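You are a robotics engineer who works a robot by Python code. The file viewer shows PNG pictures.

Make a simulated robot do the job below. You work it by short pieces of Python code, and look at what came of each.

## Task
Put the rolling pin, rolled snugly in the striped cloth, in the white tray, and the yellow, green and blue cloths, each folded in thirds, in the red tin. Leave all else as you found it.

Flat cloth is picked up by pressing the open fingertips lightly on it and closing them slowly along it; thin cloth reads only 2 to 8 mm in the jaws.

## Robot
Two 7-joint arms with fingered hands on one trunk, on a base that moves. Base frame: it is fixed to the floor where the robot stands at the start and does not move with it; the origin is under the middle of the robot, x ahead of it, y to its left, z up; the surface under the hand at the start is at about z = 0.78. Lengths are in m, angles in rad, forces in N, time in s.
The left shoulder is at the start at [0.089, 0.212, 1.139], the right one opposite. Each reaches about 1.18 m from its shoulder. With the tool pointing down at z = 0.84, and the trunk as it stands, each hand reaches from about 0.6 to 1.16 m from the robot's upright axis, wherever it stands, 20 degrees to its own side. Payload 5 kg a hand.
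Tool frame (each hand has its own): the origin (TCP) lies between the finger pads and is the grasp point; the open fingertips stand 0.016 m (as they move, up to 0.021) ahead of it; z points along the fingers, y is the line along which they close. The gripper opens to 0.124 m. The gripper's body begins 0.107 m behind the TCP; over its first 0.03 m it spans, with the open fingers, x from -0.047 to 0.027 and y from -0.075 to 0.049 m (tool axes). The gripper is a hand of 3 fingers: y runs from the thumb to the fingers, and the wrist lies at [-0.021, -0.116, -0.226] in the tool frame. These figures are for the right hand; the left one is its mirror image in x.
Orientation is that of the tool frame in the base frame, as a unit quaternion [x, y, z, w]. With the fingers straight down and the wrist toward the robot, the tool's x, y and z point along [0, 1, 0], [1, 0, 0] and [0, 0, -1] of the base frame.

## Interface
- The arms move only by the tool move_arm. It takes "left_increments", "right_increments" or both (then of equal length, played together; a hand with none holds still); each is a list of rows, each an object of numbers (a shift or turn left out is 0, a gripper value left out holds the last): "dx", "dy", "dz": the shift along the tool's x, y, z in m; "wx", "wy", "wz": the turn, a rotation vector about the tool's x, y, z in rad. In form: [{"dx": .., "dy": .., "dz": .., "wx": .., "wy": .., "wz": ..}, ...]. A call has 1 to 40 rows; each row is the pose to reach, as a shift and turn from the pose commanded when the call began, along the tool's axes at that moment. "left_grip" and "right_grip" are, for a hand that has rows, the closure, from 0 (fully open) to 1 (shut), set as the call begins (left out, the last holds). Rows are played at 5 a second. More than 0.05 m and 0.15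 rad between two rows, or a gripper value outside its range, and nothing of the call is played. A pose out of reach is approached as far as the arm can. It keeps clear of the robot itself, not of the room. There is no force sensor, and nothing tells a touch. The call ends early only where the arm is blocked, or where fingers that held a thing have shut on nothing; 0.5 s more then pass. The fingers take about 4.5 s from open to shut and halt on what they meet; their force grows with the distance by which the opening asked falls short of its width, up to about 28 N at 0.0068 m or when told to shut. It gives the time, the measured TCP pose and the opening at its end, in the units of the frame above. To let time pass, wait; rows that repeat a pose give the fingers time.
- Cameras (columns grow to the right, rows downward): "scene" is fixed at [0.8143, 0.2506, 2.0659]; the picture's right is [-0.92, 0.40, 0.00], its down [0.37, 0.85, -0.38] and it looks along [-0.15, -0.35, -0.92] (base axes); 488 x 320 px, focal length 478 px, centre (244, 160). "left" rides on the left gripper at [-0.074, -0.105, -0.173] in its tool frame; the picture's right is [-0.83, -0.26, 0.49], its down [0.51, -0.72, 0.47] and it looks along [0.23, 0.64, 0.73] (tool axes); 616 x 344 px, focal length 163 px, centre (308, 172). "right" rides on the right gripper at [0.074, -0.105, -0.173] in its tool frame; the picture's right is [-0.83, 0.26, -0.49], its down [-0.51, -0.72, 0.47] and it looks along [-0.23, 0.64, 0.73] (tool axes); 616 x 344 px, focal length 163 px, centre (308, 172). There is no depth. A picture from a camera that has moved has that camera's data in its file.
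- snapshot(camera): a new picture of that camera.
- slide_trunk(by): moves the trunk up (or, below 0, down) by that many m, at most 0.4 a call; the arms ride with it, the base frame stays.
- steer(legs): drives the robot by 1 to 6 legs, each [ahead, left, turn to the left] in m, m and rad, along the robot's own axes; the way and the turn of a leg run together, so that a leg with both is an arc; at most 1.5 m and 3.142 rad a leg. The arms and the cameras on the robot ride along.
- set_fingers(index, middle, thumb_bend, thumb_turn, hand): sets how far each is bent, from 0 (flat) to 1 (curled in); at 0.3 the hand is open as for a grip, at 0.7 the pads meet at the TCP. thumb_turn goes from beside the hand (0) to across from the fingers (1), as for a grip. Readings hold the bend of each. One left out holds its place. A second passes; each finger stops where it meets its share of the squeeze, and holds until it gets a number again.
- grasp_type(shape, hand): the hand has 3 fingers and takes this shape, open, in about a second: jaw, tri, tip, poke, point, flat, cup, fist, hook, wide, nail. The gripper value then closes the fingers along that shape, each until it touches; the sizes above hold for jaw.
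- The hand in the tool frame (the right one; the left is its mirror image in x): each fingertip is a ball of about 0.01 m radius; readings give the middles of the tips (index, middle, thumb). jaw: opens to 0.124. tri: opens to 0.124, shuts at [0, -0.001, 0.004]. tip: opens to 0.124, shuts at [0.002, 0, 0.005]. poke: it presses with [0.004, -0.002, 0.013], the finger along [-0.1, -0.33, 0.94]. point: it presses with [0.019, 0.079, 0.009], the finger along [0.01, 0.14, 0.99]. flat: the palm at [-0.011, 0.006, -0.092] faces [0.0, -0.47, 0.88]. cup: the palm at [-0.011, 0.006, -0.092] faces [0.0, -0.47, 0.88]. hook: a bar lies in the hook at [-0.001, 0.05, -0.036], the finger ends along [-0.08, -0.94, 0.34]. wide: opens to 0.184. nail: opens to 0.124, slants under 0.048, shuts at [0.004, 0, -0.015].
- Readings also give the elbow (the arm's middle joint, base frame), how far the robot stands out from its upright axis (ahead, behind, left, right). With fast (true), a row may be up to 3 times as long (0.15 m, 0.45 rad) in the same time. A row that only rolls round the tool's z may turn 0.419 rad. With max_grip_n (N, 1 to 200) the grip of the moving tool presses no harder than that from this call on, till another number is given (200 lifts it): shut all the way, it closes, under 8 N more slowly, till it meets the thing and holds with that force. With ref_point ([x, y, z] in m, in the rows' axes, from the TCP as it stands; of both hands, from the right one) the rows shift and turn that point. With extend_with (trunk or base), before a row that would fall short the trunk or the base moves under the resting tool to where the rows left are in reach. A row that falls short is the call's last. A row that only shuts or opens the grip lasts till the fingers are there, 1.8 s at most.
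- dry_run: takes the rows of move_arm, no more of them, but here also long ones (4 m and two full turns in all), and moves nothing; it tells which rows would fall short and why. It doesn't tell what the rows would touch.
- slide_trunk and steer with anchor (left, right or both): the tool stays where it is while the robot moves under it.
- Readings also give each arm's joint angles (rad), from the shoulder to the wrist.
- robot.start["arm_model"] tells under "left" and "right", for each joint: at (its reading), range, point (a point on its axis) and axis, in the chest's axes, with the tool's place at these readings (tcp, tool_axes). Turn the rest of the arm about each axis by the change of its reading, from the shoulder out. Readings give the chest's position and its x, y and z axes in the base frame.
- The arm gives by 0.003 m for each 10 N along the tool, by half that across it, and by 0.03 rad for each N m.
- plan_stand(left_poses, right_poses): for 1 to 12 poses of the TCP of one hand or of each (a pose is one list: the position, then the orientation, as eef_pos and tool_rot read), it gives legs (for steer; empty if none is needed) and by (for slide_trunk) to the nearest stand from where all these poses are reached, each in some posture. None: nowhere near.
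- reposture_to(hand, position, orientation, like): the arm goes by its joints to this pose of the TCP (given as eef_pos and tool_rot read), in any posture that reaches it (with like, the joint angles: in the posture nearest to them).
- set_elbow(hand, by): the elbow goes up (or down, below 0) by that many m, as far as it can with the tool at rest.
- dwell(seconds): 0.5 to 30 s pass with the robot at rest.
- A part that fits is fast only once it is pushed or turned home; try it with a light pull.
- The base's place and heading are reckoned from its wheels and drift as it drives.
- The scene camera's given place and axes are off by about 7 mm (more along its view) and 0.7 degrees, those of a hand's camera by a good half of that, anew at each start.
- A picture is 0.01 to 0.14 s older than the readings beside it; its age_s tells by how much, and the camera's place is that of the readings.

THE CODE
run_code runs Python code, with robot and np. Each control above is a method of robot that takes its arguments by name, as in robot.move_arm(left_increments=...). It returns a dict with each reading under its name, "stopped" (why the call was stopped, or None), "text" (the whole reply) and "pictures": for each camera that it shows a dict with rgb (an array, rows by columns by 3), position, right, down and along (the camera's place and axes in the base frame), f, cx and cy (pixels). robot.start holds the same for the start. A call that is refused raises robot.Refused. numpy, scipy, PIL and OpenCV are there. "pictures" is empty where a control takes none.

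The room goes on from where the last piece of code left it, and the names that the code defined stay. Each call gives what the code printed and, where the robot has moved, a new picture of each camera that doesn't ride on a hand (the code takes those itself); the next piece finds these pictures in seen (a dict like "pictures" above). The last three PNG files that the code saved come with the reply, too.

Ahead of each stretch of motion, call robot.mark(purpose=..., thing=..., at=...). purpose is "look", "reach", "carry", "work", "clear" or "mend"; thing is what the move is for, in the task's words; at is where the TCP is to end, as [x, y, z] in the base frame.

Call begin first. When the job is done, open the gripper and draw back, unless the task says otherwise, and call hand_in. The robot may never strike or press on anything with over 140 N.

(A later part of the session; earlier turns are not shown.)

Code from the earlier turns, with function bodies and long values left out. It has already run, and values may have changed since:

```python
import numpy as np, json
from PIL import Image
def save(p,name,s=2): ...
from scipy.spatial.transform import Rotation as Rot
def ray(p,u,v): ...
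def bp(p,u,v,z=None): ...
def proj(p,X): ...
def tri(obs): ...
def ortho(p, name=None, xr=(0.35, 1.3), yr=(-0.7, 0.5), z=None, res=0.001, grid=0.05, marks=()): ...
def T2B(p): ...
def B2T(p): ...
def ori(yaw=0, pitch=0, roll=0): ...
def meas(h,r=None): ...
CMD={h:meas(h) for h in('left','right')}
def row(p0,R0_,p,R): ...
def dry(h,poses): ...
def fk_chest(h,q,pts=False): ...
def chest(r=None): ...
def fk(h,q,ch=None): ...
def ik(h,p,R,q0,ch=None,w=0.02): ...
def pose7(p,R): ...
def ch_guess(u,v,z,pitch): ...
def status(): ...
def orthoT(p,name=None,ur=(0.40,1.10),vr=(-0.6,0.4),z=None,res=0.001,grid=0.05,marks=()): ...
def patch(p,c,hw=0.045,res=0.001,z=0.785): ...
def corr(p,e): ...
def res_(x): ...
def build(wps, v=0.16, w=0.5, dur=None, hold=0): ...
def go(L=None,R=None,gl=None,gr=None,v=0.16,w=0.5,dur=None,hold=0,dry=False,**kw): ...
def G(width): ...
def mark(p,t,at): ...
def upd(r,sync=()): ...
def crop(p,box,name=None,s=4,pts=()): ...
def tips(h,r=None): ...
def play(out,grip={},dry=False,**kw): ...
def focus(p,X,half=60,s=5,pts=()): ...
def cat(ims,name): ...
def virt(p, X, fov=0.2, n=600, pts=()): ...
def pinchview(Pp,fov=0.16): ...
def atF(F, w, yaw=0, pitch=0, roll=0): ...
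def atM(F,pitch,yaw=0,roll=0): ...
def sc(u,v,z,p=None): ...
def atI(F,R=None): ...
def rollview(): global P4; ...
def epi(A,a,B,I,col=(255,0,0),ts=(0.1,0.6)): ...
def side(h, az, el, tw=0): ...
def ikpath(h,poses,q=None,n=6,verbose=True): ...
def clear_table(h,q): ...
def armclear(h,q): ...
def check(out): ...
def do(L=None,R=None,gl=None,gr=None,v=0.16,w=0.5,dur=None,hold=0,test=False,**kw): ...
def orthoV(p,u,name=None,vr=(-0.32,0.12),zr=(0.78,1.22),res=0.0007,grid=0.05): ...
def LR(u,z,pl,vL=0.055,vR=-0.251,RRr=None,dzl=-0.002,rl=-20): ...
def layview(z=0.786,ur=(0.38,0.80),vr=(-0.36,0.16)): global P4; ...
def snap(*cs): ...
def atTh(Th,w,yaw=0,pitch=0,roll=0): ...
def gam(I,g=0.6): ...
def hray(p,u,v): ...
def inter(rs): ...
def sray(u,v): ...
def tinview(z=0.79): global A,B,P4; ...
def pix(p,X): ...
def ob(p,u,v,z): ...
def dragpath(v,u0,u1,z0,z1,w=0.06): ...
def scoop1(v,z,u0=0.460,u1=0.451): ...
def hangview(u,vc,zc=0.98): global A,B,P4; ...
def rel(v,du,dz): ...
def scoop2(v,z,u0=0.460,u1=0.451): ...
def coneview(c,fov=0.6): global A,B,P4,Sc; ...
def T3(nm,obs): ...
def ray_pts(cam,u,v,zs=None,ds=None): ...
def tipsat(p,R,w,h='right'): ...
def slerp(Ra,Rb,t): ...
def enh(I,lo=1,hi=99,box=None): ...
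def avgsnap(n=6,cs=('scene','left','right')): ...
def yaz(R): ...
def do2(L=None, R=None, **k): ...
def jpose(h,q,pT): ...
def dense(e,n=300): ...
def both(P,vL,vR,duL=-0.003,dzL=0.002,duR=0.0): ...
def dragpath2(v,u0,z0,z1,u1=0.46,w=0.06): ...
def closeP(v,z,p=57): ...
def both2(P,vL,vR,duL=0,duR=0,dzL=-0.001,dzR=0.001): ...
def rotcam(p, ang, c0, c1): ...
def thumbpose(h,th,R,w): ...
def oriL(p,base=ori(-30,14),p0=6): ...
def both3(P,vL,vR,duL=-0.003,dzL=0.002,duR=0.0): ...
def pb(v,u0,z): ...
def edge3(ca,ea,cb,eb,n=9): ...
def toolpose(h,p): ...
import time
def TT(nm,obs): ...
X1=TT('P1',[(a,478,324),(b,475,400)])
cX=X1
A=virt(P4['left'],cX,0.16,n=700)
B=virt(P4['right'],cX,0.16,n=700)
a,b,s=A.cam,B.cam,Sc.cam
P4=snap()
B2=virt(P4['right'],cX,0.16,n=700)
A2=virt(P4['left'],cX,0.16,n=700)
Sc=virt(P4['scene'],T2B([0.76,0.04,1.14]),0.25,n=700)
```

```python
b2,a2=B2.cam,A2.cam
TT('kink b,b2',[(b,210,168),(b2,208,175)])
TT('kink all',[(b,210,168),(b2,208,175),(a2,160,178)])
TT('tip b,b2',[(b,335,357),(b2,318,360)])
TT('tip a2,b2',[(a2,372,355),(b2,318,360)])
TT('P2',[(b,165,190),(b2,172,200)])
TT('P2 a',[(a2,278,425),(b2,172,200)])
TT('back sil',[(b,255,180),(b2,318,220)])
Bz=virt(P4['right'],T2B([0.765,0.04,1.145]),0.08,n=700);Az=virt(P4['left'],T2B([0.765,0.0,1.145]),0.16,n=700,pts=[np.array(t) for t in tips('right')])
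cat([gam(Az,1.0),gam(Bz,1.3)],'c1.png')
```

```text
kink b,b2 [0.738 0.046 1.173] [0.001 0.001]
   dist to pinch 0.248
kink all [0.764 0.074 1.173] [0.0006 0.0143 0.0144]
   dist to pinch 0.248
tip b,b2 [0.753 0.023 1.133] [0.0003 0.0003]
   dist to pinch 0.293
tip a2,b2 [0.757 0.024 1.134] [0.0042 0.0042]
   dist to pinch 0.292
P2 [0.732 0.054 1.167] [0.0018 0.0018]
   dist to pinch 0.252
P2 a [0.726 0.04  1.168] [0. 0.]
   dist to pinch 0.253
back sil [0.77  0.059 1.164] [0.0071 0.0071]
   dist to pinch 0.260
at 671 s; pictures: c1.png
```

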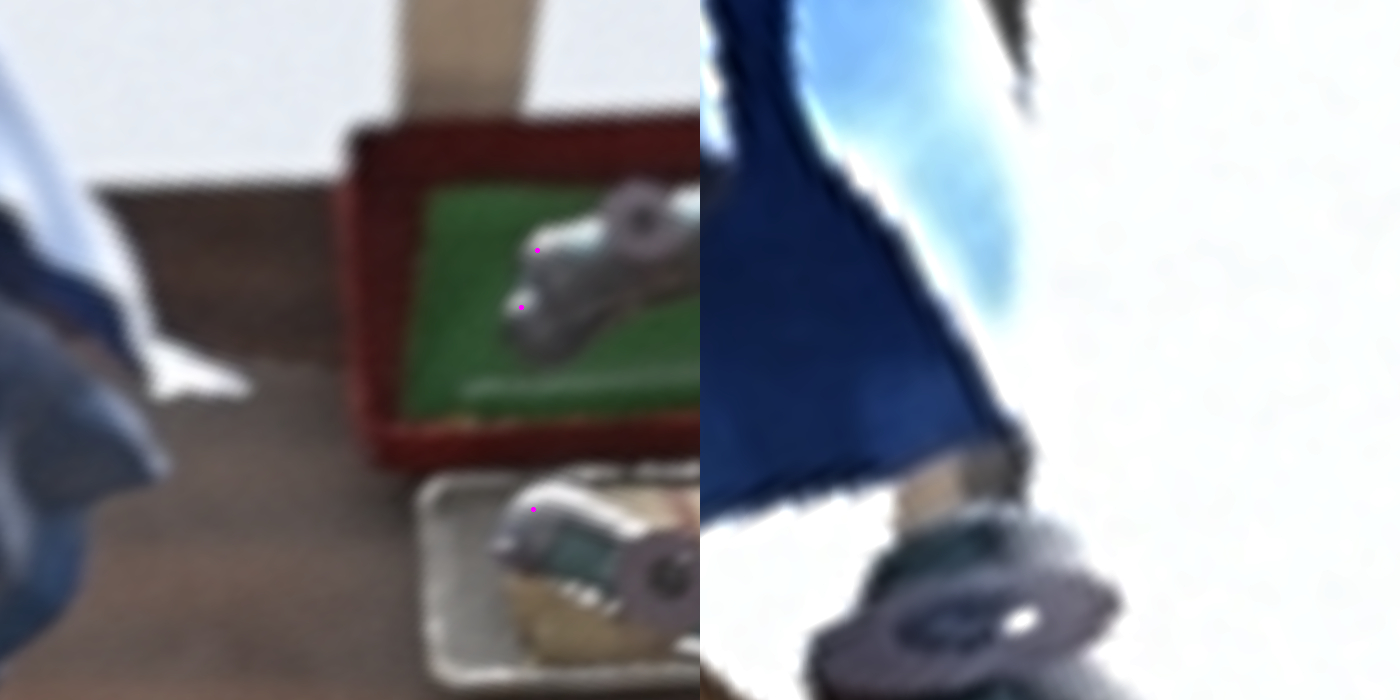

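```python
Rp=[([0.734,0.008,1.149],side('right',61,-1,-14)),([0.757,0.047,1.151],side('right',57,-2,-20))]
ikpath('right',Rp)
do(R=Rp,dur=[0.9,0.7],gr=G(0.035))
status()
P4=snap()
cX=meas('right')[0]
B3=virt(P4['right'],cX,0.16,n=700);A3=virt(P4['left'],cX,0.16,n=700)
cat([gam(A3,0.9),gam(B3,0.8)],'c1.png')
Sc=virt(P4['scene'],T2B([0.76,0.04,1.14]),0.25,n=700);gam(Sc,0.9).save('c2.png')
```

```text
right [ 1.29  0.46 -0.94  1.95 -0.31 -0.73  2.46] 0.0 0.0 elb [ 0.33 -0.5   0.94] wr [ 0.53 -0.14  1.1 ]
right [ 1.31  0.35 -0.96  1.86 -0.45 -0.76  2.42] 0.0 0.0 elb [ 0.35 -0.45  0.94] wr [ 0.55 -0.09  1.1 ]
8 rows: every row is in reach
  right clearance 0.118 ik err 0.000 q_end [ 1.32  0.36 -0.98  1.86 -0.45 -0.77  2.44]
left T [0.7232 0.0811 1.4174] err(T) [ 3.2  1.1 -2.6] rot err [0.002 0.001 0.003] w 0.0 q [2.354, 0.826, -1.215, 1.82, 1.021, -1.468, 0.934] elbow [0.334 0.436 1.353]
right T [0.7561 0.0474 1.1507] err(T) [-0.9  0.4 -0.3] rot err [-0.    -0.002 -0.001] w 0.034 q [1.293, 0.339, -0.942, 1.859, -0.447, -0.754, 2.398] elbow [ 0.347 -0.448  0.935]
t 673.0
at 673 s; pictures: scene, c1.png, c2.png
```

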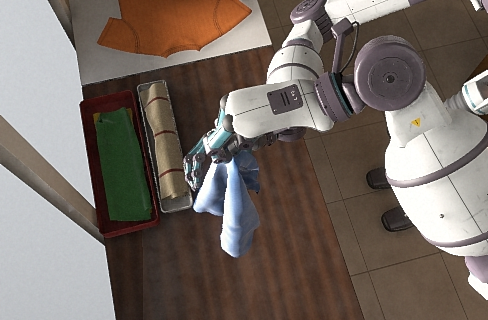

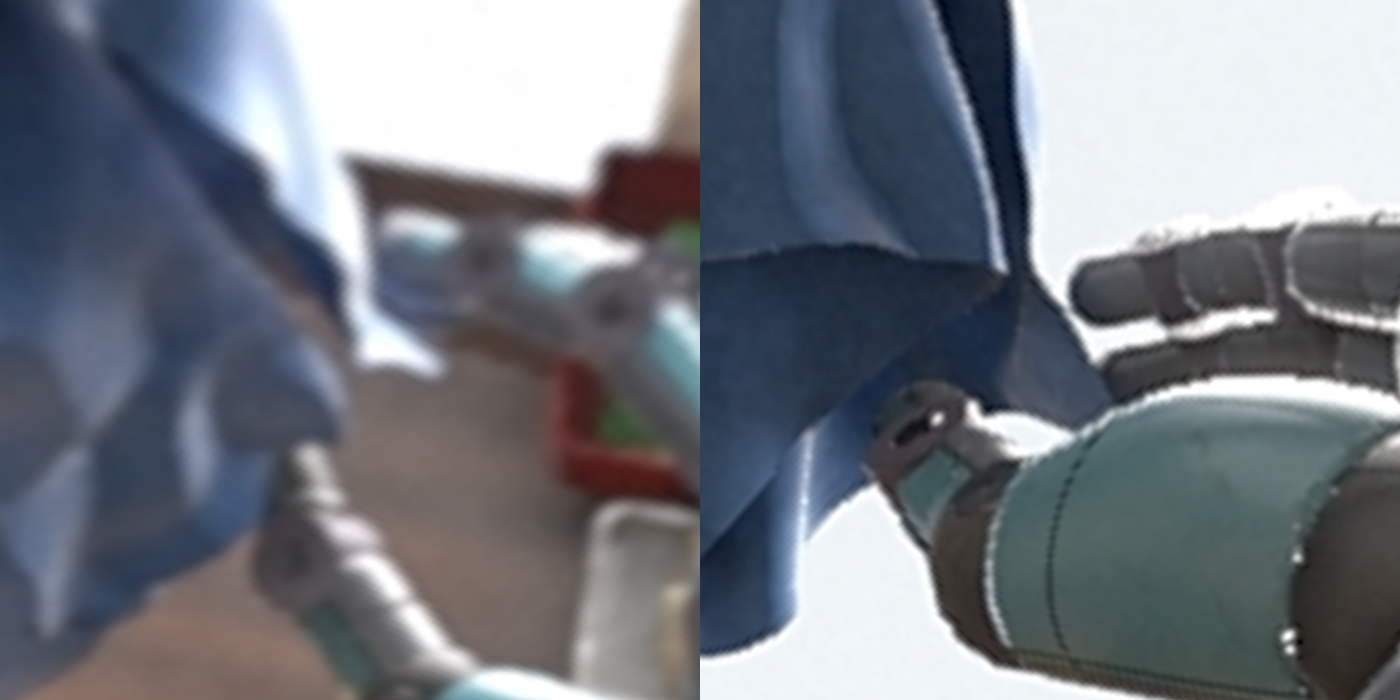

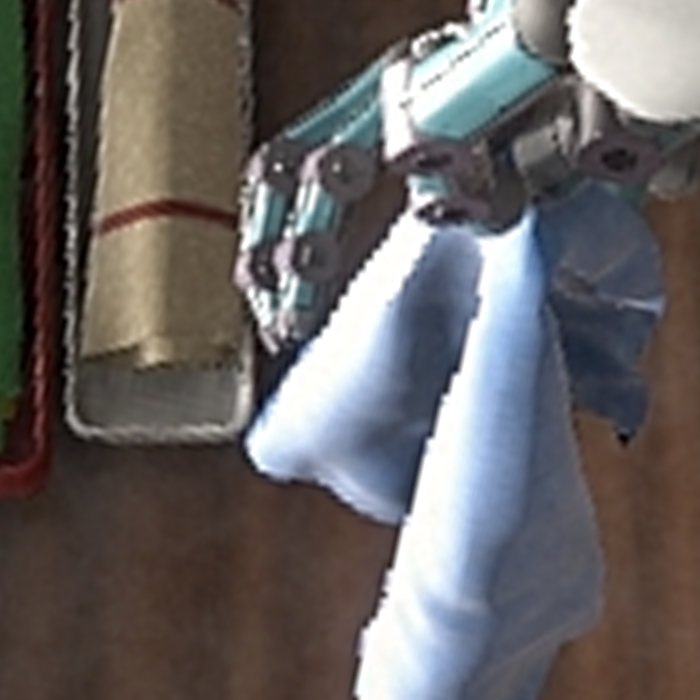

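```python
b3,a3=B3.cam,A3.cam
Xt=TT('tip',[(b3,415,412),(b2,318,360),(b,335,357)])
Xk=TT('kink',[(b3,325,272),(b2,208,175),(b,210,168)])
Xc=TT('cb',[(b3,298,410),(b,255,322),(b2,265,343)])
p,R=meas('right')[:2]
for X in(Xt,Xk,Xc): print(np.round(R.T@(X-p),4))
```

```text
tip [0.759 0.031 1.133] [0.0045 0.003  0.0027]
   dist to pinch 0.292
kink [0.737 0.046 1.172] [0.0019 0.0004 0.002 ]
   dist to pinch 0.249
cb [0.759 0.058 1.133] [0.0038 0.0052 0.0058]
   dist to pinch 0.288
[-0.0212  0.0041 -0.0115]
[ 0.0248 -0.0067 -0.0126]
[-0.0148 -0.0094  0.0112]
at 673 s; pictures: none, as the robot has not moved
```

```python
p0,R0c=CMD['right'];tgt=B2T(p0+R0c@np.array([0.003,-0.001,0.005]))
do(R=[(tgt,R0c),(tgt,R0c)],dur=[0.5,1.0],gr=1,max_grip_n=25)
status()
P4=snap()
cX=meas('right')[0]
B3=virt(P4['right'],cX,0.16,n=700);A3=virt(P4['left'],cX,0.16,n=700)
cat([gam(A3,0.9),gam(B3,0.8)],'c1.png')
```

```text
8 rows: every row is in reach
  right clearance 0.112 ik err 0.000 q_end [ 1.3   0.33 -0.94  1.85 -0.45 -0.76  2.4 ]
left T [0.7231 0.0813 1.4175] err(T) [ 3.1  1.3 -2.5] rot err [0.002 0.001 0.003] w 0.0 q [2.354, 0.826, -1.215, 1.82, 1.021, -1.468, 0.934] elbow [0.334 0.436 1.353]
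right T [0.7576 0.0529 1.1529] err(T) [-0.5  0.6 -0.4] rot err [0.002 0.001 0.001] w 0.0 q [1.299, 0.326, -0.942, 1.85, -0.445, -0.756, 2.393] elbow [ 0.349 -0.442  0.936]
t 675.2
at 676 s; pictures: scene, c1.png
```

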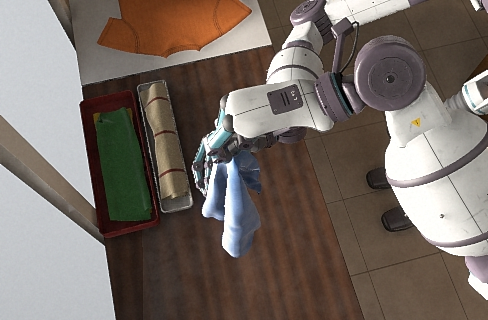

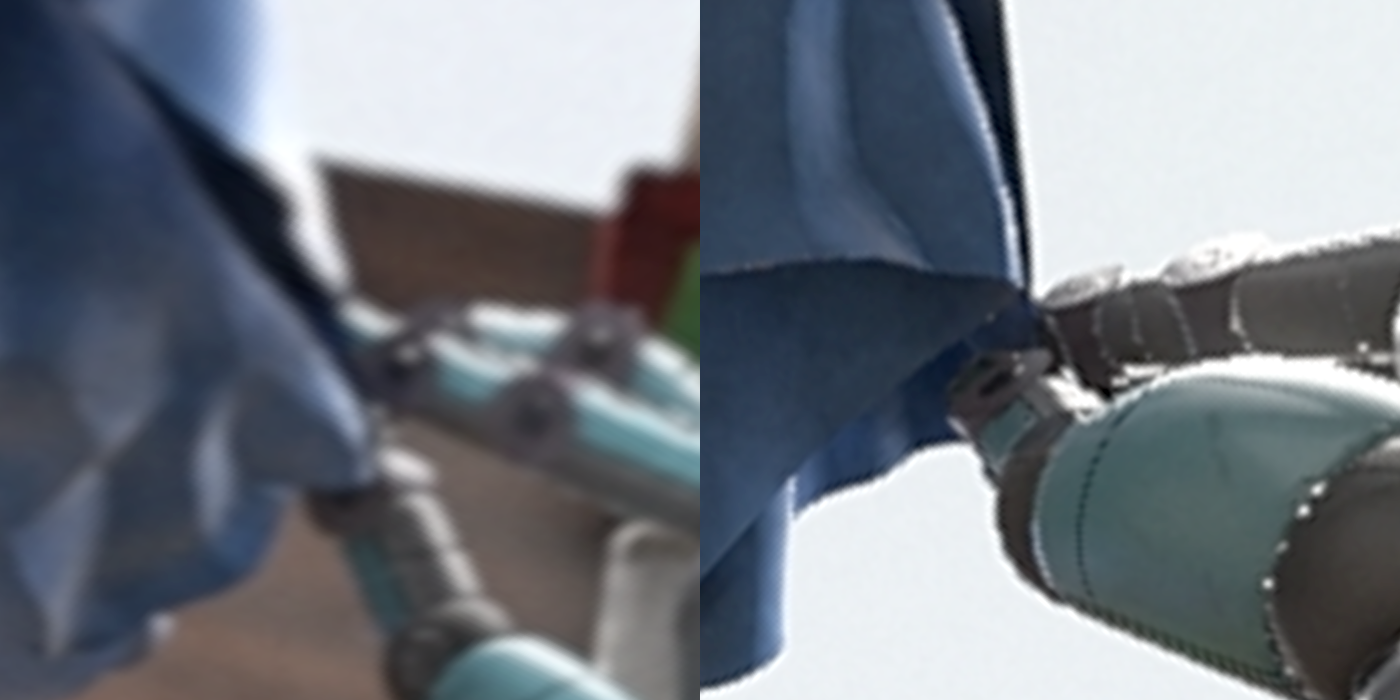

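```python
Ra=CMD['right'][1];Rb=ori(0,30,-10)
Rp=[([0.75,-0.02,1.19],slerp(Ra,Rb,0.35)),([0.735,-0.09,1.27],slerp(Ra,Rb,0.75)),([0.73,-0.11,1.33],Rb)]
Lp=[([0.72,0.095,1.405],ori(0,25)),([0.72,0.12,1.36],ori(0,25)),([0.72,0.135,1.32],ori(0,25))]
for (p,_),(q_,_) in zip(Lp,Rp): print(np.linalg.norm(np.array(p)-q_))
ikpath('right',Rp);ikpath('left',Lp)
do(L=Lp,R=Rp,dur=[1.0,1.0,0.9],test=True)
```

```text
0.245662369930765
0.22896506283710624
0.24540782383616053
right [ 1.64  0.54 -1.1   2.    0.08 -1.11  1.92] 0.0 0.0 elb [ 0.39 -0.53  1.08] wr [ 0.53 -0.14  1.23]
right [ 2.01  0.55 -1.18  1.98  0.5  -1.5   1.41] 0.0 0.0 elb [ 0.42 -0.54  1.23] wr [ 0.51 -0.13  1.39]
right [ 2.22  0.47 -1.26  1.86  0.63 -1.72  1.12] 0.0 0.0 elb [ 0.43 -0.5   1.32] wr [ 0.52 -0.09  1.47]
left [ 2.34  0.86 -1.21  1.85  1.02 -1.45  0.94] 0.0 0.0 elb [0.32 0.45 1.34] wr [0.52 0.12 1.56]
left [ 2.28  0.94 -1.23  1.91  0.99 -1.39  0.95] 0.0 0.0 elb [0.3  0.47 1.32] wr [0.52 0.14 1.52]
left [ 2.22  0.99 -1.24  1.96  0.95 -1.34  0.97] 0.0 0.0 elb [0.29 0.49 1.3 ] wr [0.52 0.16 1.48]
15 rows: every row is in reach
  left clearance 0.468 ik err 0.000 q_end [ 2.22  0.99 -1.24  1.96  0.95 -1.34  0.97]
  right clearance 0.124 ik err 0.000 q_end [ 2.21  0.46 -1.25  1.86  0.62 -1.72  1.11]
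at 676 s; pictures: scene
```

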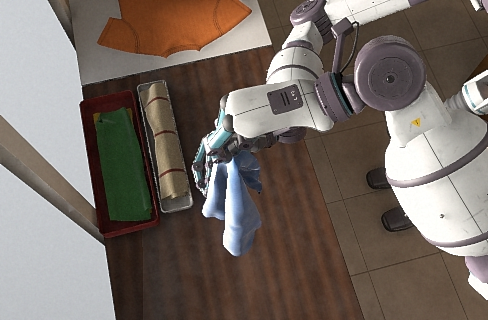

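```python
mark('work','blue cloth',[0.73,-0.11,1.33])
Ra=CMD['right'][1];Rb=ori(0,30,-3)
Rp=[([0.75,-0.02,1.19],slerp(Ra,Rb,0.35)),([0.735,-0.095,1.27],slerp(Ra,Rb,0.75)),([0.73,-0.115,1.33],Rb)]
Lp=[([0.72,0.095,1.405],ori(0,25)),([0.72,0.125,1.36],ori(0,25)),([0.72,0.135,1.32],ori(0,25))]
do(L=Lp,R=Rp,dur=[1.0,1.0,0.9])
status()
coneview([0.73,0.01,1.18],0.55)
pinchview(P4,0.14)
cat([gam(A,0.8),gam(B,0.7)],'c3.png')
```

```text
15 rows: every row is in reach
  left clearance 0.468 ik err 0.000 q_end [ 2.22  0.99 -1.24  1.96  0.95 -1.34  0.97]
  right clearance 0.123 ik err 0.000 q_end [ 2.19  0.52 -1.23  1.89  0.67 -1.62  1.16]
left T [0.7235 0.1355 1.3177] err(T) [ 3.5  0.5 -2.3] rot err [ 0.002 -0.001  0.   ] w 0.0 q [2.222, 0.99, -1.244, 1.953, 0.949, -1.337, 0.962] elbow [0.29  0.49  1.296]
right T [ 0.73   -0.1151  1.3293] err(T) [ 0.  -0.1 -0.7] rot err [ 0.003  0.003 -0.004] w 0.0 q [2.217, 0.534, -1.255, 1.888, 0.691, -1.597, 1.175] elbow [ 0.418 -0.53   1.317]
t 679.7
cams [0.556 0.065 1.429] [ 0.554 -0.036  1.425]
at 680 s; pictures: scene, c1.png, c2.png, c3.png
```

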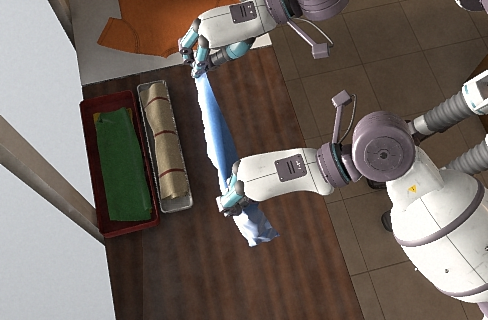

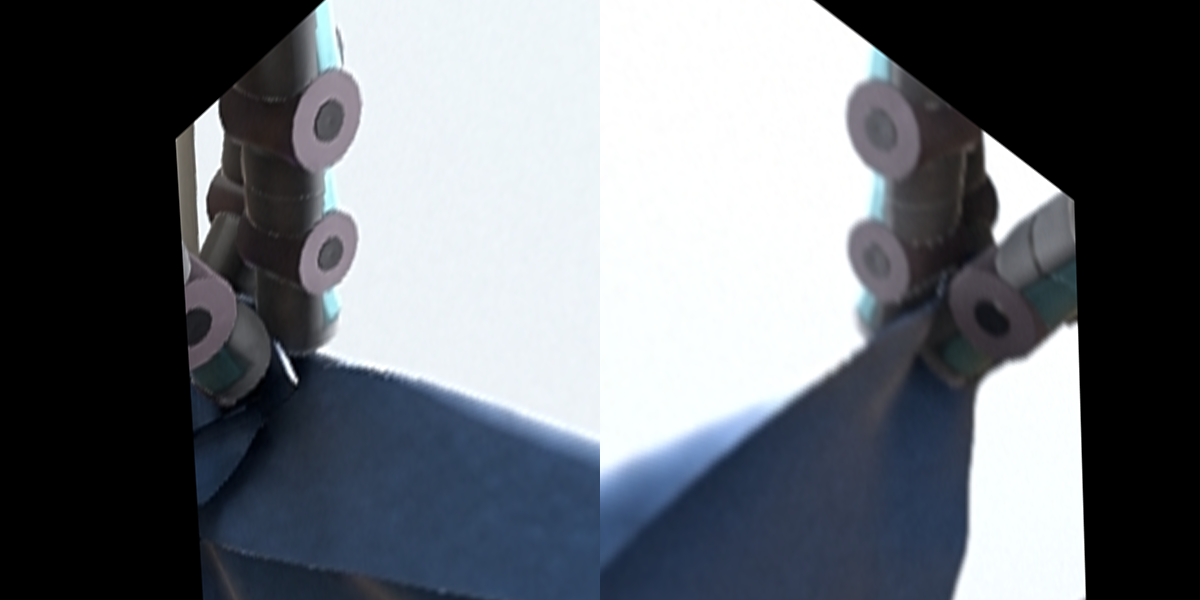

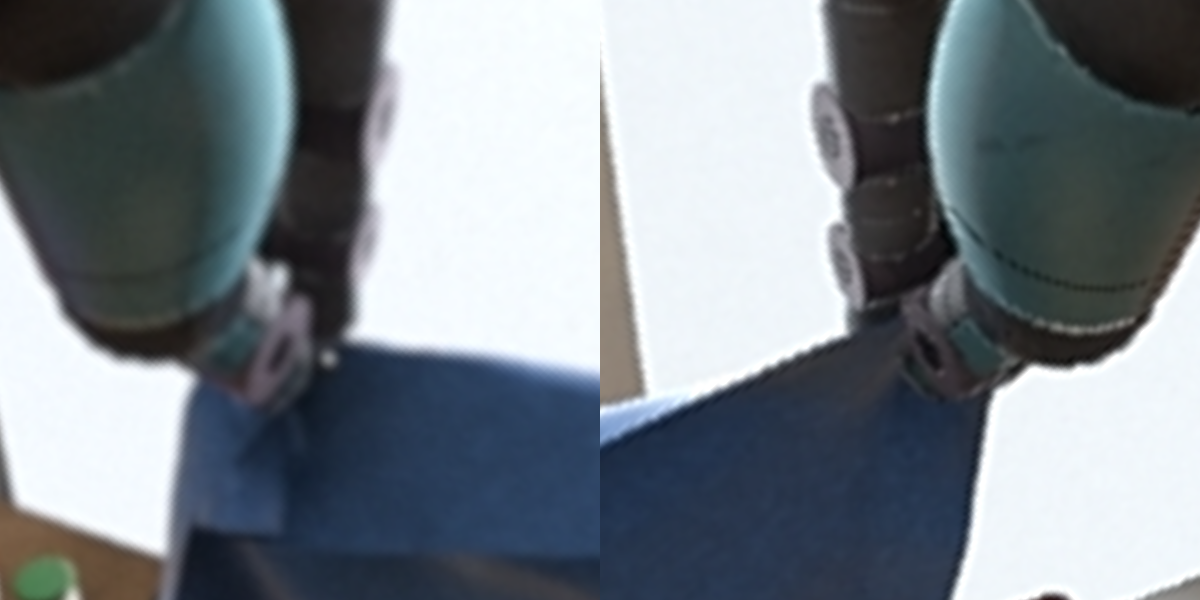

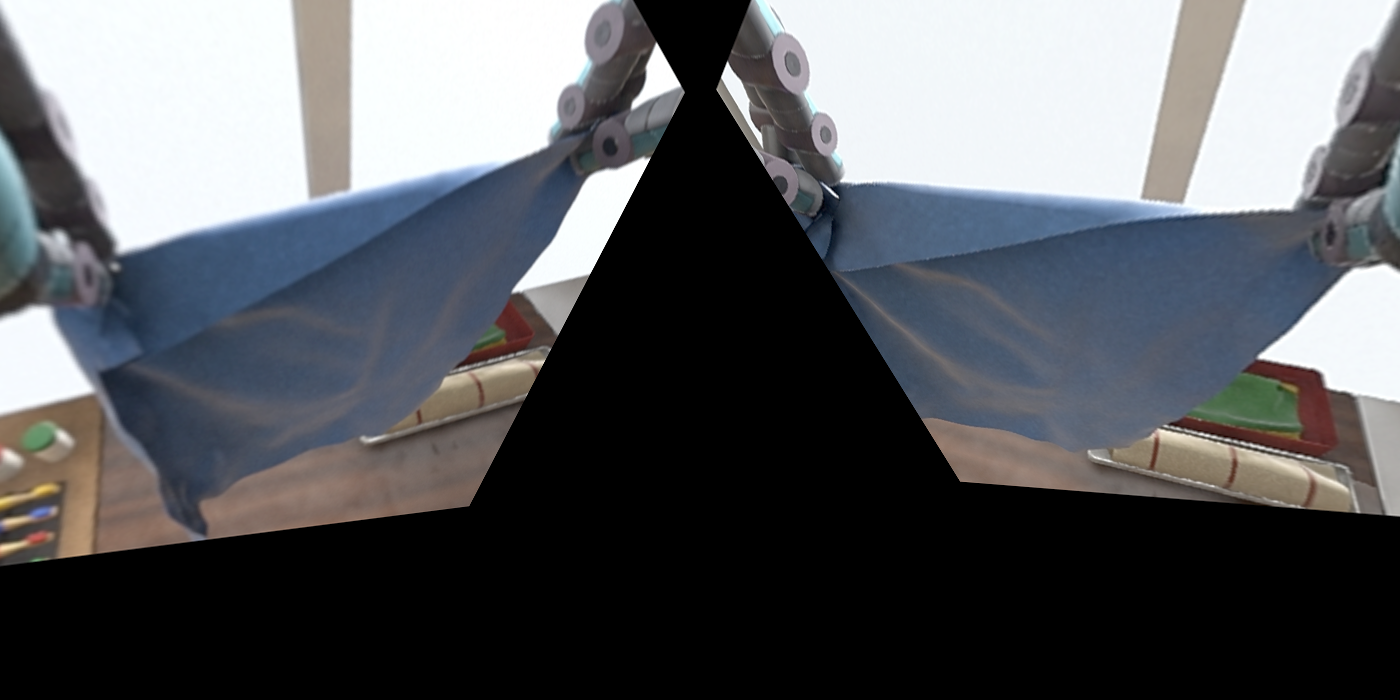

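```python
Ra=CMD['left'][1];Rb=side('left',-65,-22)
Lp=[([0.72,0.115,1.25],slerp(Ra,Rb,0.5)),([0.72,0.035,1.19],Rb)]
Rp=[([0.73,-0.095,1.38],ori(0,33,-5)),([0.73,-0.07,1.42],ori(0,35,-8))]
for (p,_),(q_,_) in zip(Lp,Rp): print(np.linalg.norm(np.array(p)-q_))
ikpath('right',Rp);ikpath('left',Lp+[([0.685,0.105,1.17],side('left',-65,-14))])
do(L=Lp,R=Rp,dur=[1.1,1.1],test=True)
```

```text
0.24718414188616547
0.2530316185775999
right [ 2.29  0.47 -1.26  1.83  0.67 -1.64  1.16] 0.0 0.0 elb [ 0.42 -0.5   1.35] wr [ 0.51 -0.1   1.51]
right [ 2.35  0.39 -1.27  1.76  0.66 -1.68  1.13] 0.0 0.0 elb [ 0.43 -0.47  1.38] wr [ 0.51 -0.06  1.54]
left [ 1.98  1.12 -1.16  2.02  1.01 -1.02  1.44] 0.0 0.0 elb [0.24 0.52 1.23] wr [0.52 0.21 1.38]
left [ 1.66  1.08 -1.06  2.08  0.73 -0.74  2.12] 0.0 0.0 elb [0.25 0.51 1.16] wr [0.52 0.18 1.25]
left [ 1.47  1.27 -0.98  2.14  0.6  -0.46  2.28] 0.0 0.0 elb [0.16 0.56 1.16] wr [0.49 0.26 1.2 ]
11 rows: every row is in reach
  left clearance 0.349 ik err 0.000 q_end [ 1.65  1.07 -1.05  2.08  0.73 -0.74  2.11]
  right clearance 0.469 ik err 0.000 q_end [ 2.35  0.39 -1.27  1.76  0.66 -1.68  1.13]
at 682 s; pictures: scene
```

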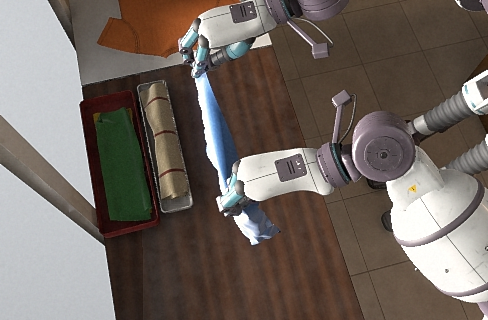

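```python
mark('work','blue cloth',[0.72,0.035,1.19])
do(L=Lp,R=Rp,dur=[1.1,1.1])
mark('clear','blue cloth',[0.69,0.105,1.16])
do(L=[([0.719,0.037,1.188],side('left',-65,-21)),([0.69,0.105,1.16],side('left',-65,-12))],dur=[0.7,0.9],gl=G(0.04))
status()
time.sleep(1.5)
coneview([0.73,-0.04,1.20],0.5)
```

```text
11 rows: every row is in reach
  left clearance 0.349 ik err 0.000 q_end [ 1.65  1.07 -1.05  2.08  0.73 -0.74  2.11]
  right clearance 0.469 ik err 0.000 q_end [ 2.35  0.39 -1.27  1.76  0.66 -1.68  1.13]
8 rows: every row is in reach
  left clearance 0.311 ik err 0.000 q_end [ 1.43  1.25 -0.97  2.12  0.52 -0.42  2.35]
left T [0.6918 0.1061 1.1582] err(T) [ 1.8  1.1 -1.8] rot err [ 0.001 -0.    -0.004] w 0.0394 q [1.408, 1.248, -0.948, 2.115, 0.531, -0.424, 2.335] elbow [0.161 0.554 1.145]
right T [ 0.7299 -0.0699  1.4194] err(T) [-0.1  0.1 -0.6] rot err [ 0.003 -0.     0.   ] w 0.0 q [2.344, 0.387, -1.264, 1.758, 0.651, -1.688, 1.126] elbow [ 0.431 -0.465  1.378]
t 686.7
cams [0.533 0.201 1.263] [0.551 0.025 1.493]
at 689 s; pictures: scene, c1.png, c2.png
```

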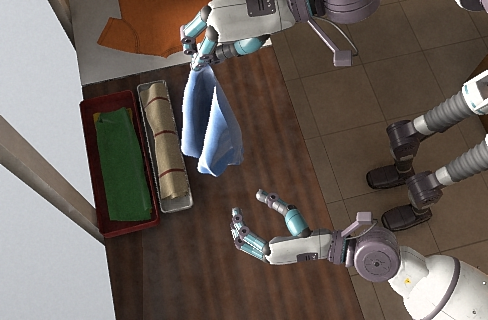

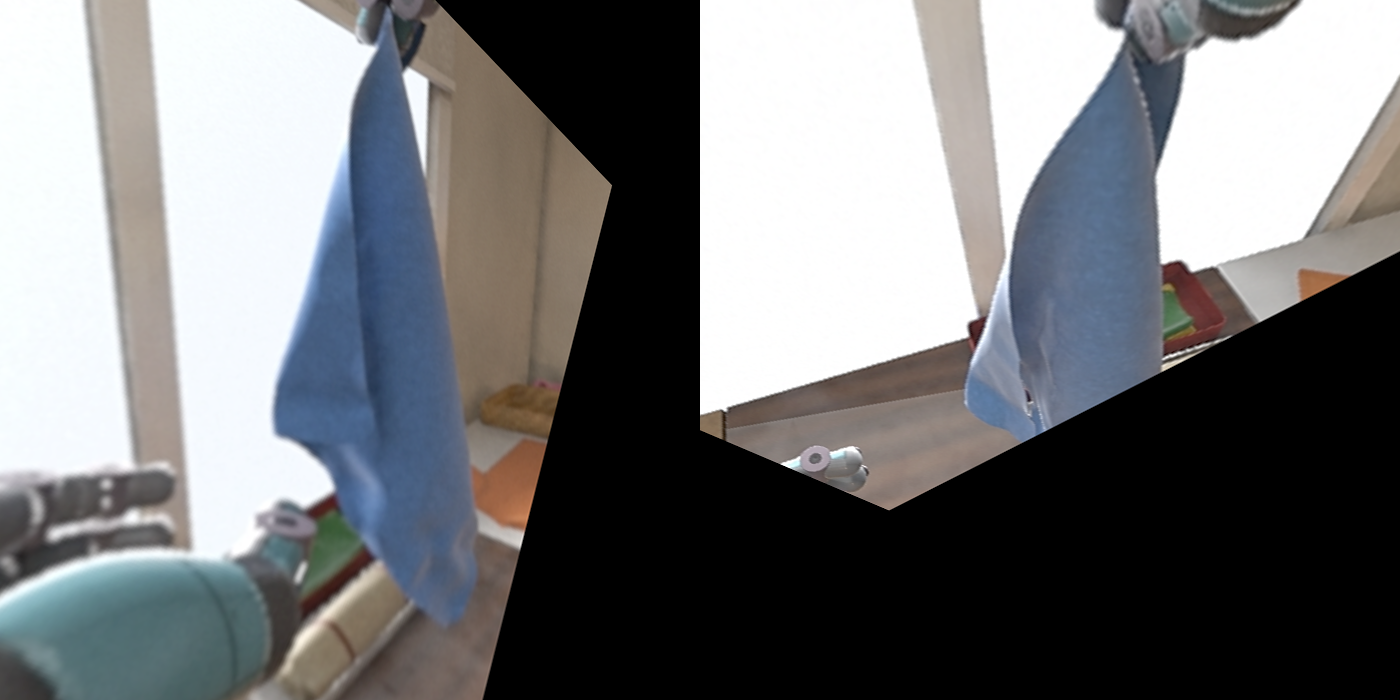

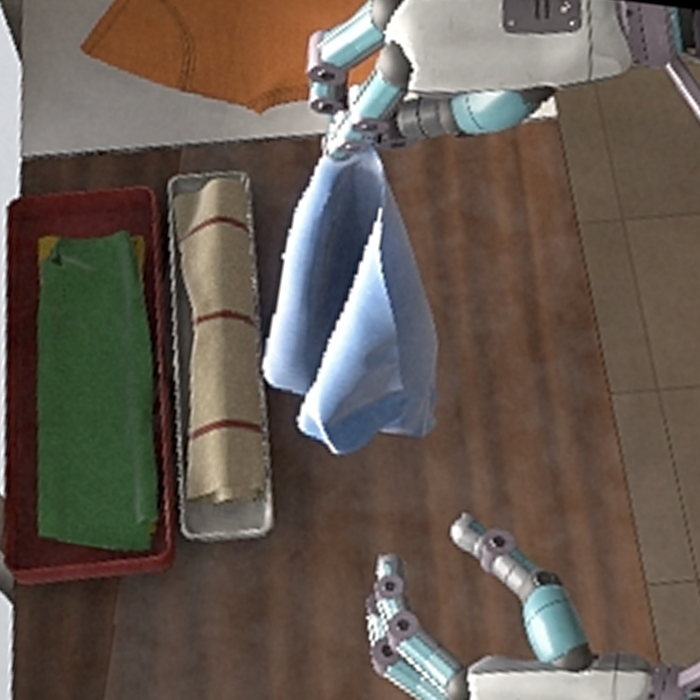

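```python
c0=T2B([0.72,0.0,1.18])
A=virt(P4['left'],c0,0.24,n=800);B=virt(P4['right'],c0,0.24,n=800);Sc=virt(P4['scene'],c0,0.24,n=800)
cat([enh(A),enh(B)],'c1.png');cat([gam(A,0.8),gam(Sc,1.1)],'c2.png')
```

```text
Traceback (most recent call last):
  File "code301", line 3, in <module>
    cat([enh(A),enh(B)],'c1.png');cat([gam(A,0.8),gam(Sc,1.1)],'c2.png')
                ~~~^^^
  File "code175", line 3, in enh
    l,h=np.percentile(g[m],[lo,hi]);l*=0.7
        ~~~~~~~~~~~~~^^^^^^^^^^^^^^
IndexError: index -1 is out of bounds for axis 0 with size 0
at 689 s; pictures: none, as the robot has not moved
```

```python
def st(I,lo=1,hi=97):
    a=np.array(I).astype(float);m=(a[...,2]>a[...,0]*1.25)&(a[...,2]>40)
    g=a.mean(-1);l,h=np.percentile(g[m],[lo,hi]);l*=0.75
    return Image.fromarray(np.clip((a-l)/(h*1.1-l)*255,0,255).astype(np.uint8))
cat([st(A),st(B)],'c1.png');cat([gam(A,0.8),gam(Sc,1.2)],'c2.png')
```

```text
at 689 s; pictures: c1.png, c2.png
```

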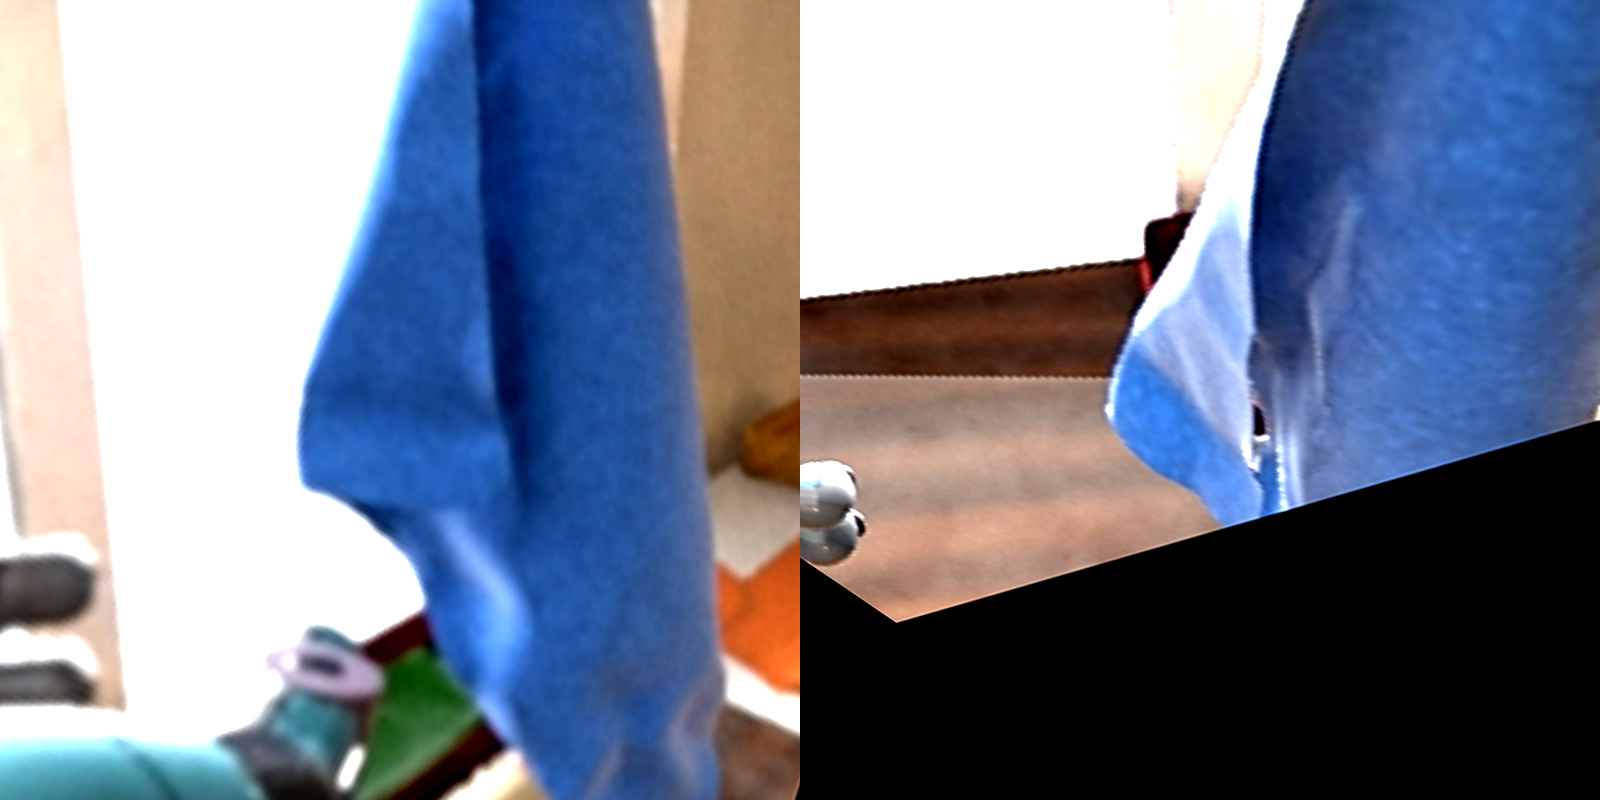

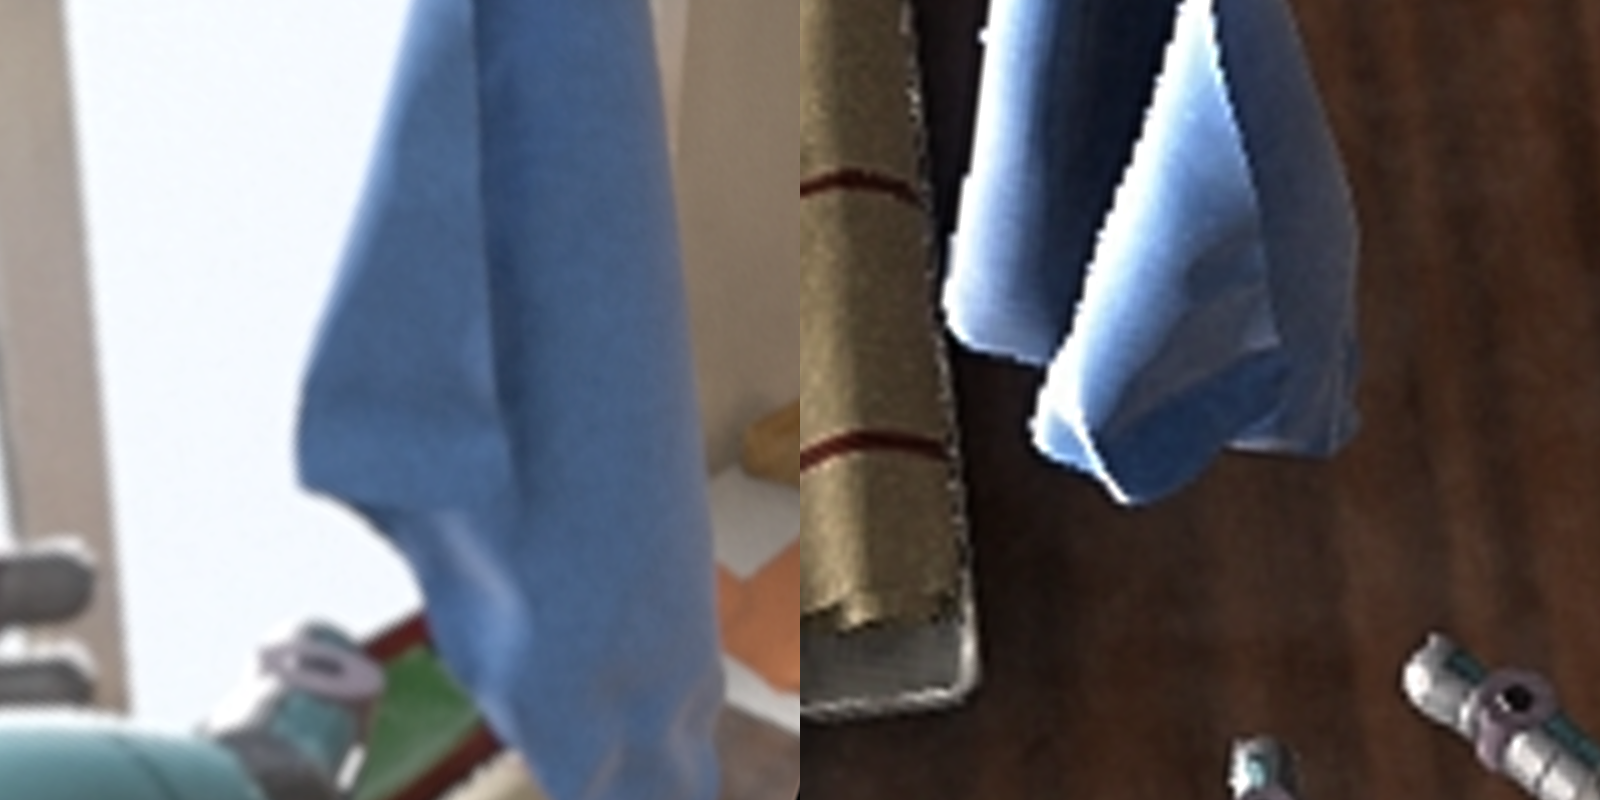

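```python
a,b,s=A.cam,B.cam,Sc.cam;pin=meas('right')[0]
fa=[(472,0),(485,200),(495,390),(512,480),(520,512)];fs=[(400,-60),(415,0),(450,150),(470,280),(478,345),(485,400),(490,430)];fb=[(520,-50),(500,0),(465,130),(447,260),(447,370),(458,460),(462,520)]
print('free edge a-s');edge3(a,fa,s,fs,7)
print('free edge a-b');edge3(a,fa,b,fb,7)
TT('fold bottom',[(a,302,485),(s,325,502),(b,312,415)])
TT('lower mid',[(a,400,510),(s,425,440),(b,400,495)])
TT('back fold',[(a,375,530),(s,235,435)])
TT('front sil bottom',[(a,720,700),(s,555,420)])
TT('front sil',[(a,700,400),(s,555,220)])
Bw=virt(P4['right'],T2B([0.71,-0.02,1.17]),0.10,n=700);Sw=virt(P4['scene'],T2B([0.71,-0.02,1.15]),0.12,n=700);Aw=virt(P4['left'],T2B([0.71,-0.02,1.15]),0.12,n=700)
cat([st(Aw),st(Bw),st(Sw)],'c1.png')
```

```text
free edge a-s
[ 0.703 -0.009  1.291] 0.0 214
[ 0.701 -0.01   1.269] 0.0 239
[ 0.699 -0.011  1.247] 0.0 264
[ 0.698 -0.012  1.224] 0.0 289
[ 0.696 -0.013  1.199] 0.0001 314
[ 0.694 -0.016  1.173] 0.0 334
[ 0.692 -0.024  1.145] 0.0 346
free edge a-b
[ 0.703 -0.009  1.291] 0.0 189
[ 0.699 -0.008  1.269] 0.0 238
[ 0.697 -0.008  1.247] 0.0 278
[ 0.696 -0.009  1.224] 0.0 313
[ 0.695 -0.012  1.2  ] 0.0001 343
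[ 0.692 -0.014  1.174] 0.0 376
[ 0.689 -0.017  1.148] 0.0026 399
fold bottom [0.74  0.023 1.152] [0.0018 0.0062 0.0072]
   dist to pinch 0.283
lower mid [0.711 0.003 1.146] [0.0052 0.0028 0.006 ]
   dist to pinch 0.284
back fold [ 0.767 -0.029  1.111] [0.0059 0.0059]
   dist to pinch 0.313
front sil bottom [ 0.649 -0.038  1.087] [0.0198 0.0198]
   dist to pinch 0.344
front sil [ 0.66  -0.059  1.178] [0.0064 0.0064]
   dist to pinch 0.252
at 689 s; pictures: none, as the robot has not moved
```

```python
c1_=T2B([0.71,-0.03,1.10])
Al=virt(P4['left'],c1_,0.24,n=800);Sl=virt(P4['scene'],c1_,0.24,n=800);Bl=virt(P4['right'],T2B([0.71,-0.04,1.27]),0.22,n=800)
cat([st(Al),st(Sl)],'c1.png');st(Bl).save('c2.png')
print('side edge');edge3(s,[(325,502),(285,470),(245,450),(232,425)],a,[(302,485),(350,505),(400,545),(420,580),(435,660),(500,730),(545,795)],6)
```

```text
side edge
[0.745 0.018 1.151] 0.0003 0
[0.751 0.011 1.147] 0.0 5
[0.756 0.003 1.142] 0.0 13
[ 0.762 -0.003  1.138] 0.0001 14
[ 0.768 -0.01   1.134] 0.0 18
[ 0.771 -0.02   1.127] 0.0001 35
at 689 s; pictures: c1.png, c2.png
```

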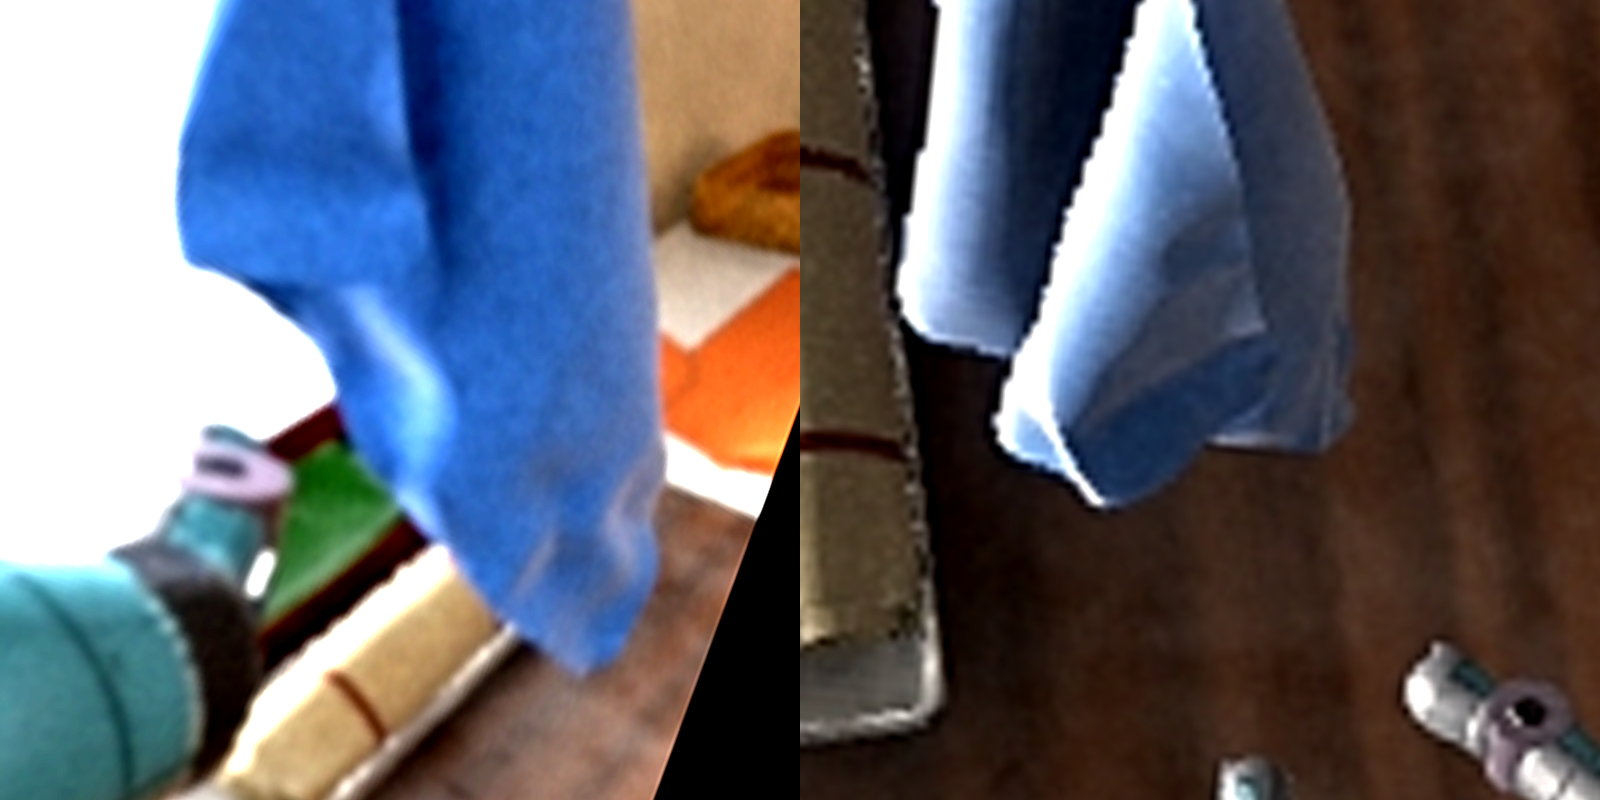

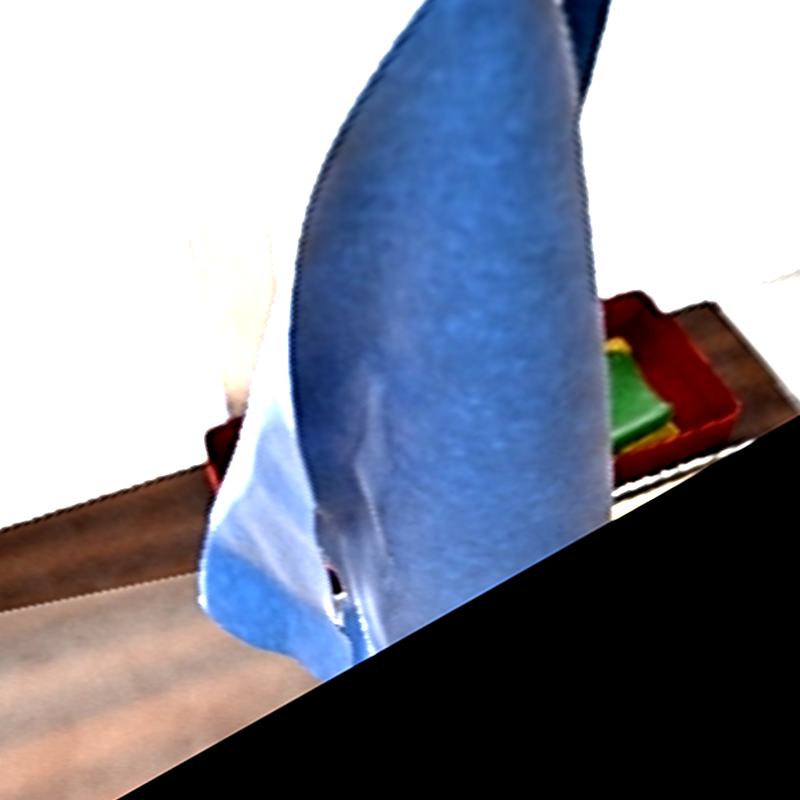

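```python
w=0.04
Lp=[([0.645,0.06,1.175],side('left',-38,-8)),thumbpose('left',[0.662,-0.034,1.187],side('left',-10,-6),w)]
Lq=[thumbpose('left',[0.712,-0.016,1.18],side('left',-8,-6),w),thumbpose('left',[0.712,-0.012,1.168],side('left',20,-6),w)]
print([np.round(p,3) for p,_ in Lp+Lq])
q=ikpath('left',Lp+Lq)
do(L=Lp+Lq,dur=[0.9,1.0,0.8,0.8],test=True)
```

```text
[array([0.645, 0.06 , 1.175]), array([ 0.663, -0.003,  1.187]), array([0.712, 0.015, 1.18 ]), array([0.698, 0.015, 1.168])]
left [ 1.27  0.99 -0.83  2.41 -0.01 -1.28  2.68] 0.0 0.0 elb [0.22 0.49 1.05] wr [0.4  0.11 1.19]
left [ 1.38  0.49 -0.98  2.25 -0.48 -1.96  2.55] 0.0 0.0 elb [0.36 0.31 0.98] wr [ 0.42 -0.08  1.19]
left [ 1.39  0.5  -0.95  2.14 -0.46 -1.88  2.59] 0.0 0.0 elb [0.36 0.31 0.99] wr [ 0.47 -0.07  1.18]
left [ 1.18  0.05 -0.69  1.89 -1.18 -1.96  2.29] 0.0 0.0 elb [0.33 0.11 0.89] wr [ 0.52 -0.17  1.17]
20 rows: every row is in reach
  left clearance 0.086 ik err 0.000 q_end [ 1.18  0.05 -0.69  1.89 -1.18 -1.96  2.29]
at 691 s; pictures: scene
```

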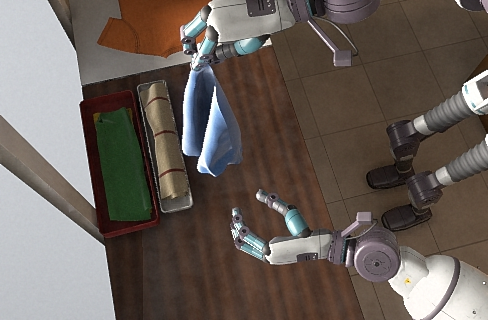

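```python
pinT=np.array([0.73,-0.07,1.42])
def rotp(X,psi,new=pinT):
    d=np.array(X,float)-pinT;return np.array(new)+Rot.from_euler('z',psi,degrees=True).apply(d)
psi=-45;newp=[0.73,-0.06,1.42]
ikpath('right',[(newp,ori(psi,35,-8))])
Lp=[thumbpose('left',rotp([0.655,-0.036,1.187],psi,newp),side('left',-10+psi,-6),w)]
Lq=[thumbpose('left',rotp([0.712,-0.016,1.18],psi,newp),side('left',-8+psi,-6),w),thumbpose('left',rotp([0.712,-0.012,1.168],psi,newp),side('left',22+psi,-6),w)]
print([np.round(p,3) for p,_ in Lp+Lq])
q=ikpath('left',Lp+Lq)
for X in ([0.691,-0.021,1.146],[0.745,0.02,1.15],[0.771,-0.02,1.127],[0.655,-0.055,1.15]): print(np.round(rotp(X,psi,newp),3))
print([np.round(B2T(np.array(t)),3) for t in tips('left')])
```

```text
right [ 2.8  -0.01 -1.95  1.29  1.19 -1.96  1.68] 0.0 0.0 elb [ 0.36 -0.28  1.55] wr [0.58 0.11 1.54]
[array([0.724, 0.038, 1.187]), array([0.777, 0.012, 1.18 ]), array([0.767, 0.023, 1.168])]
left [ 1.35  0.99 -0.83  2.15  0.21 -0.77  2.55] 0.0 0.0 elb [0.24 0.49 1.07] wr [0.5  0.16 1.19]
left [ 1.39  0.86 -0.86  2.02  0.16 -0.8   2.52] 0.0 0.0 elb [0.28 0.45 1.05] wr [0.55 0.12 1.18]
left [ 1.36  0.63 -0.88  2.09 -0.26 -1.48  2.63] 0.0 0.0 elb [0.33 0.37 1.  ] wr [0.51 0.01 1.17]
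[0.737 0.002 1.146]
[ 0.804 -0.007  1.15 ]
[ 0.794 -0.054  1.127]
[0.688 0.004 1.15 ]
[array([0.722, 0.113, 1.166]), array([0.718, 0.117, 1.143]), array([0.665, 0.089, 1.158])]
at 691 s; pictures: none, as the robot has not moved
```

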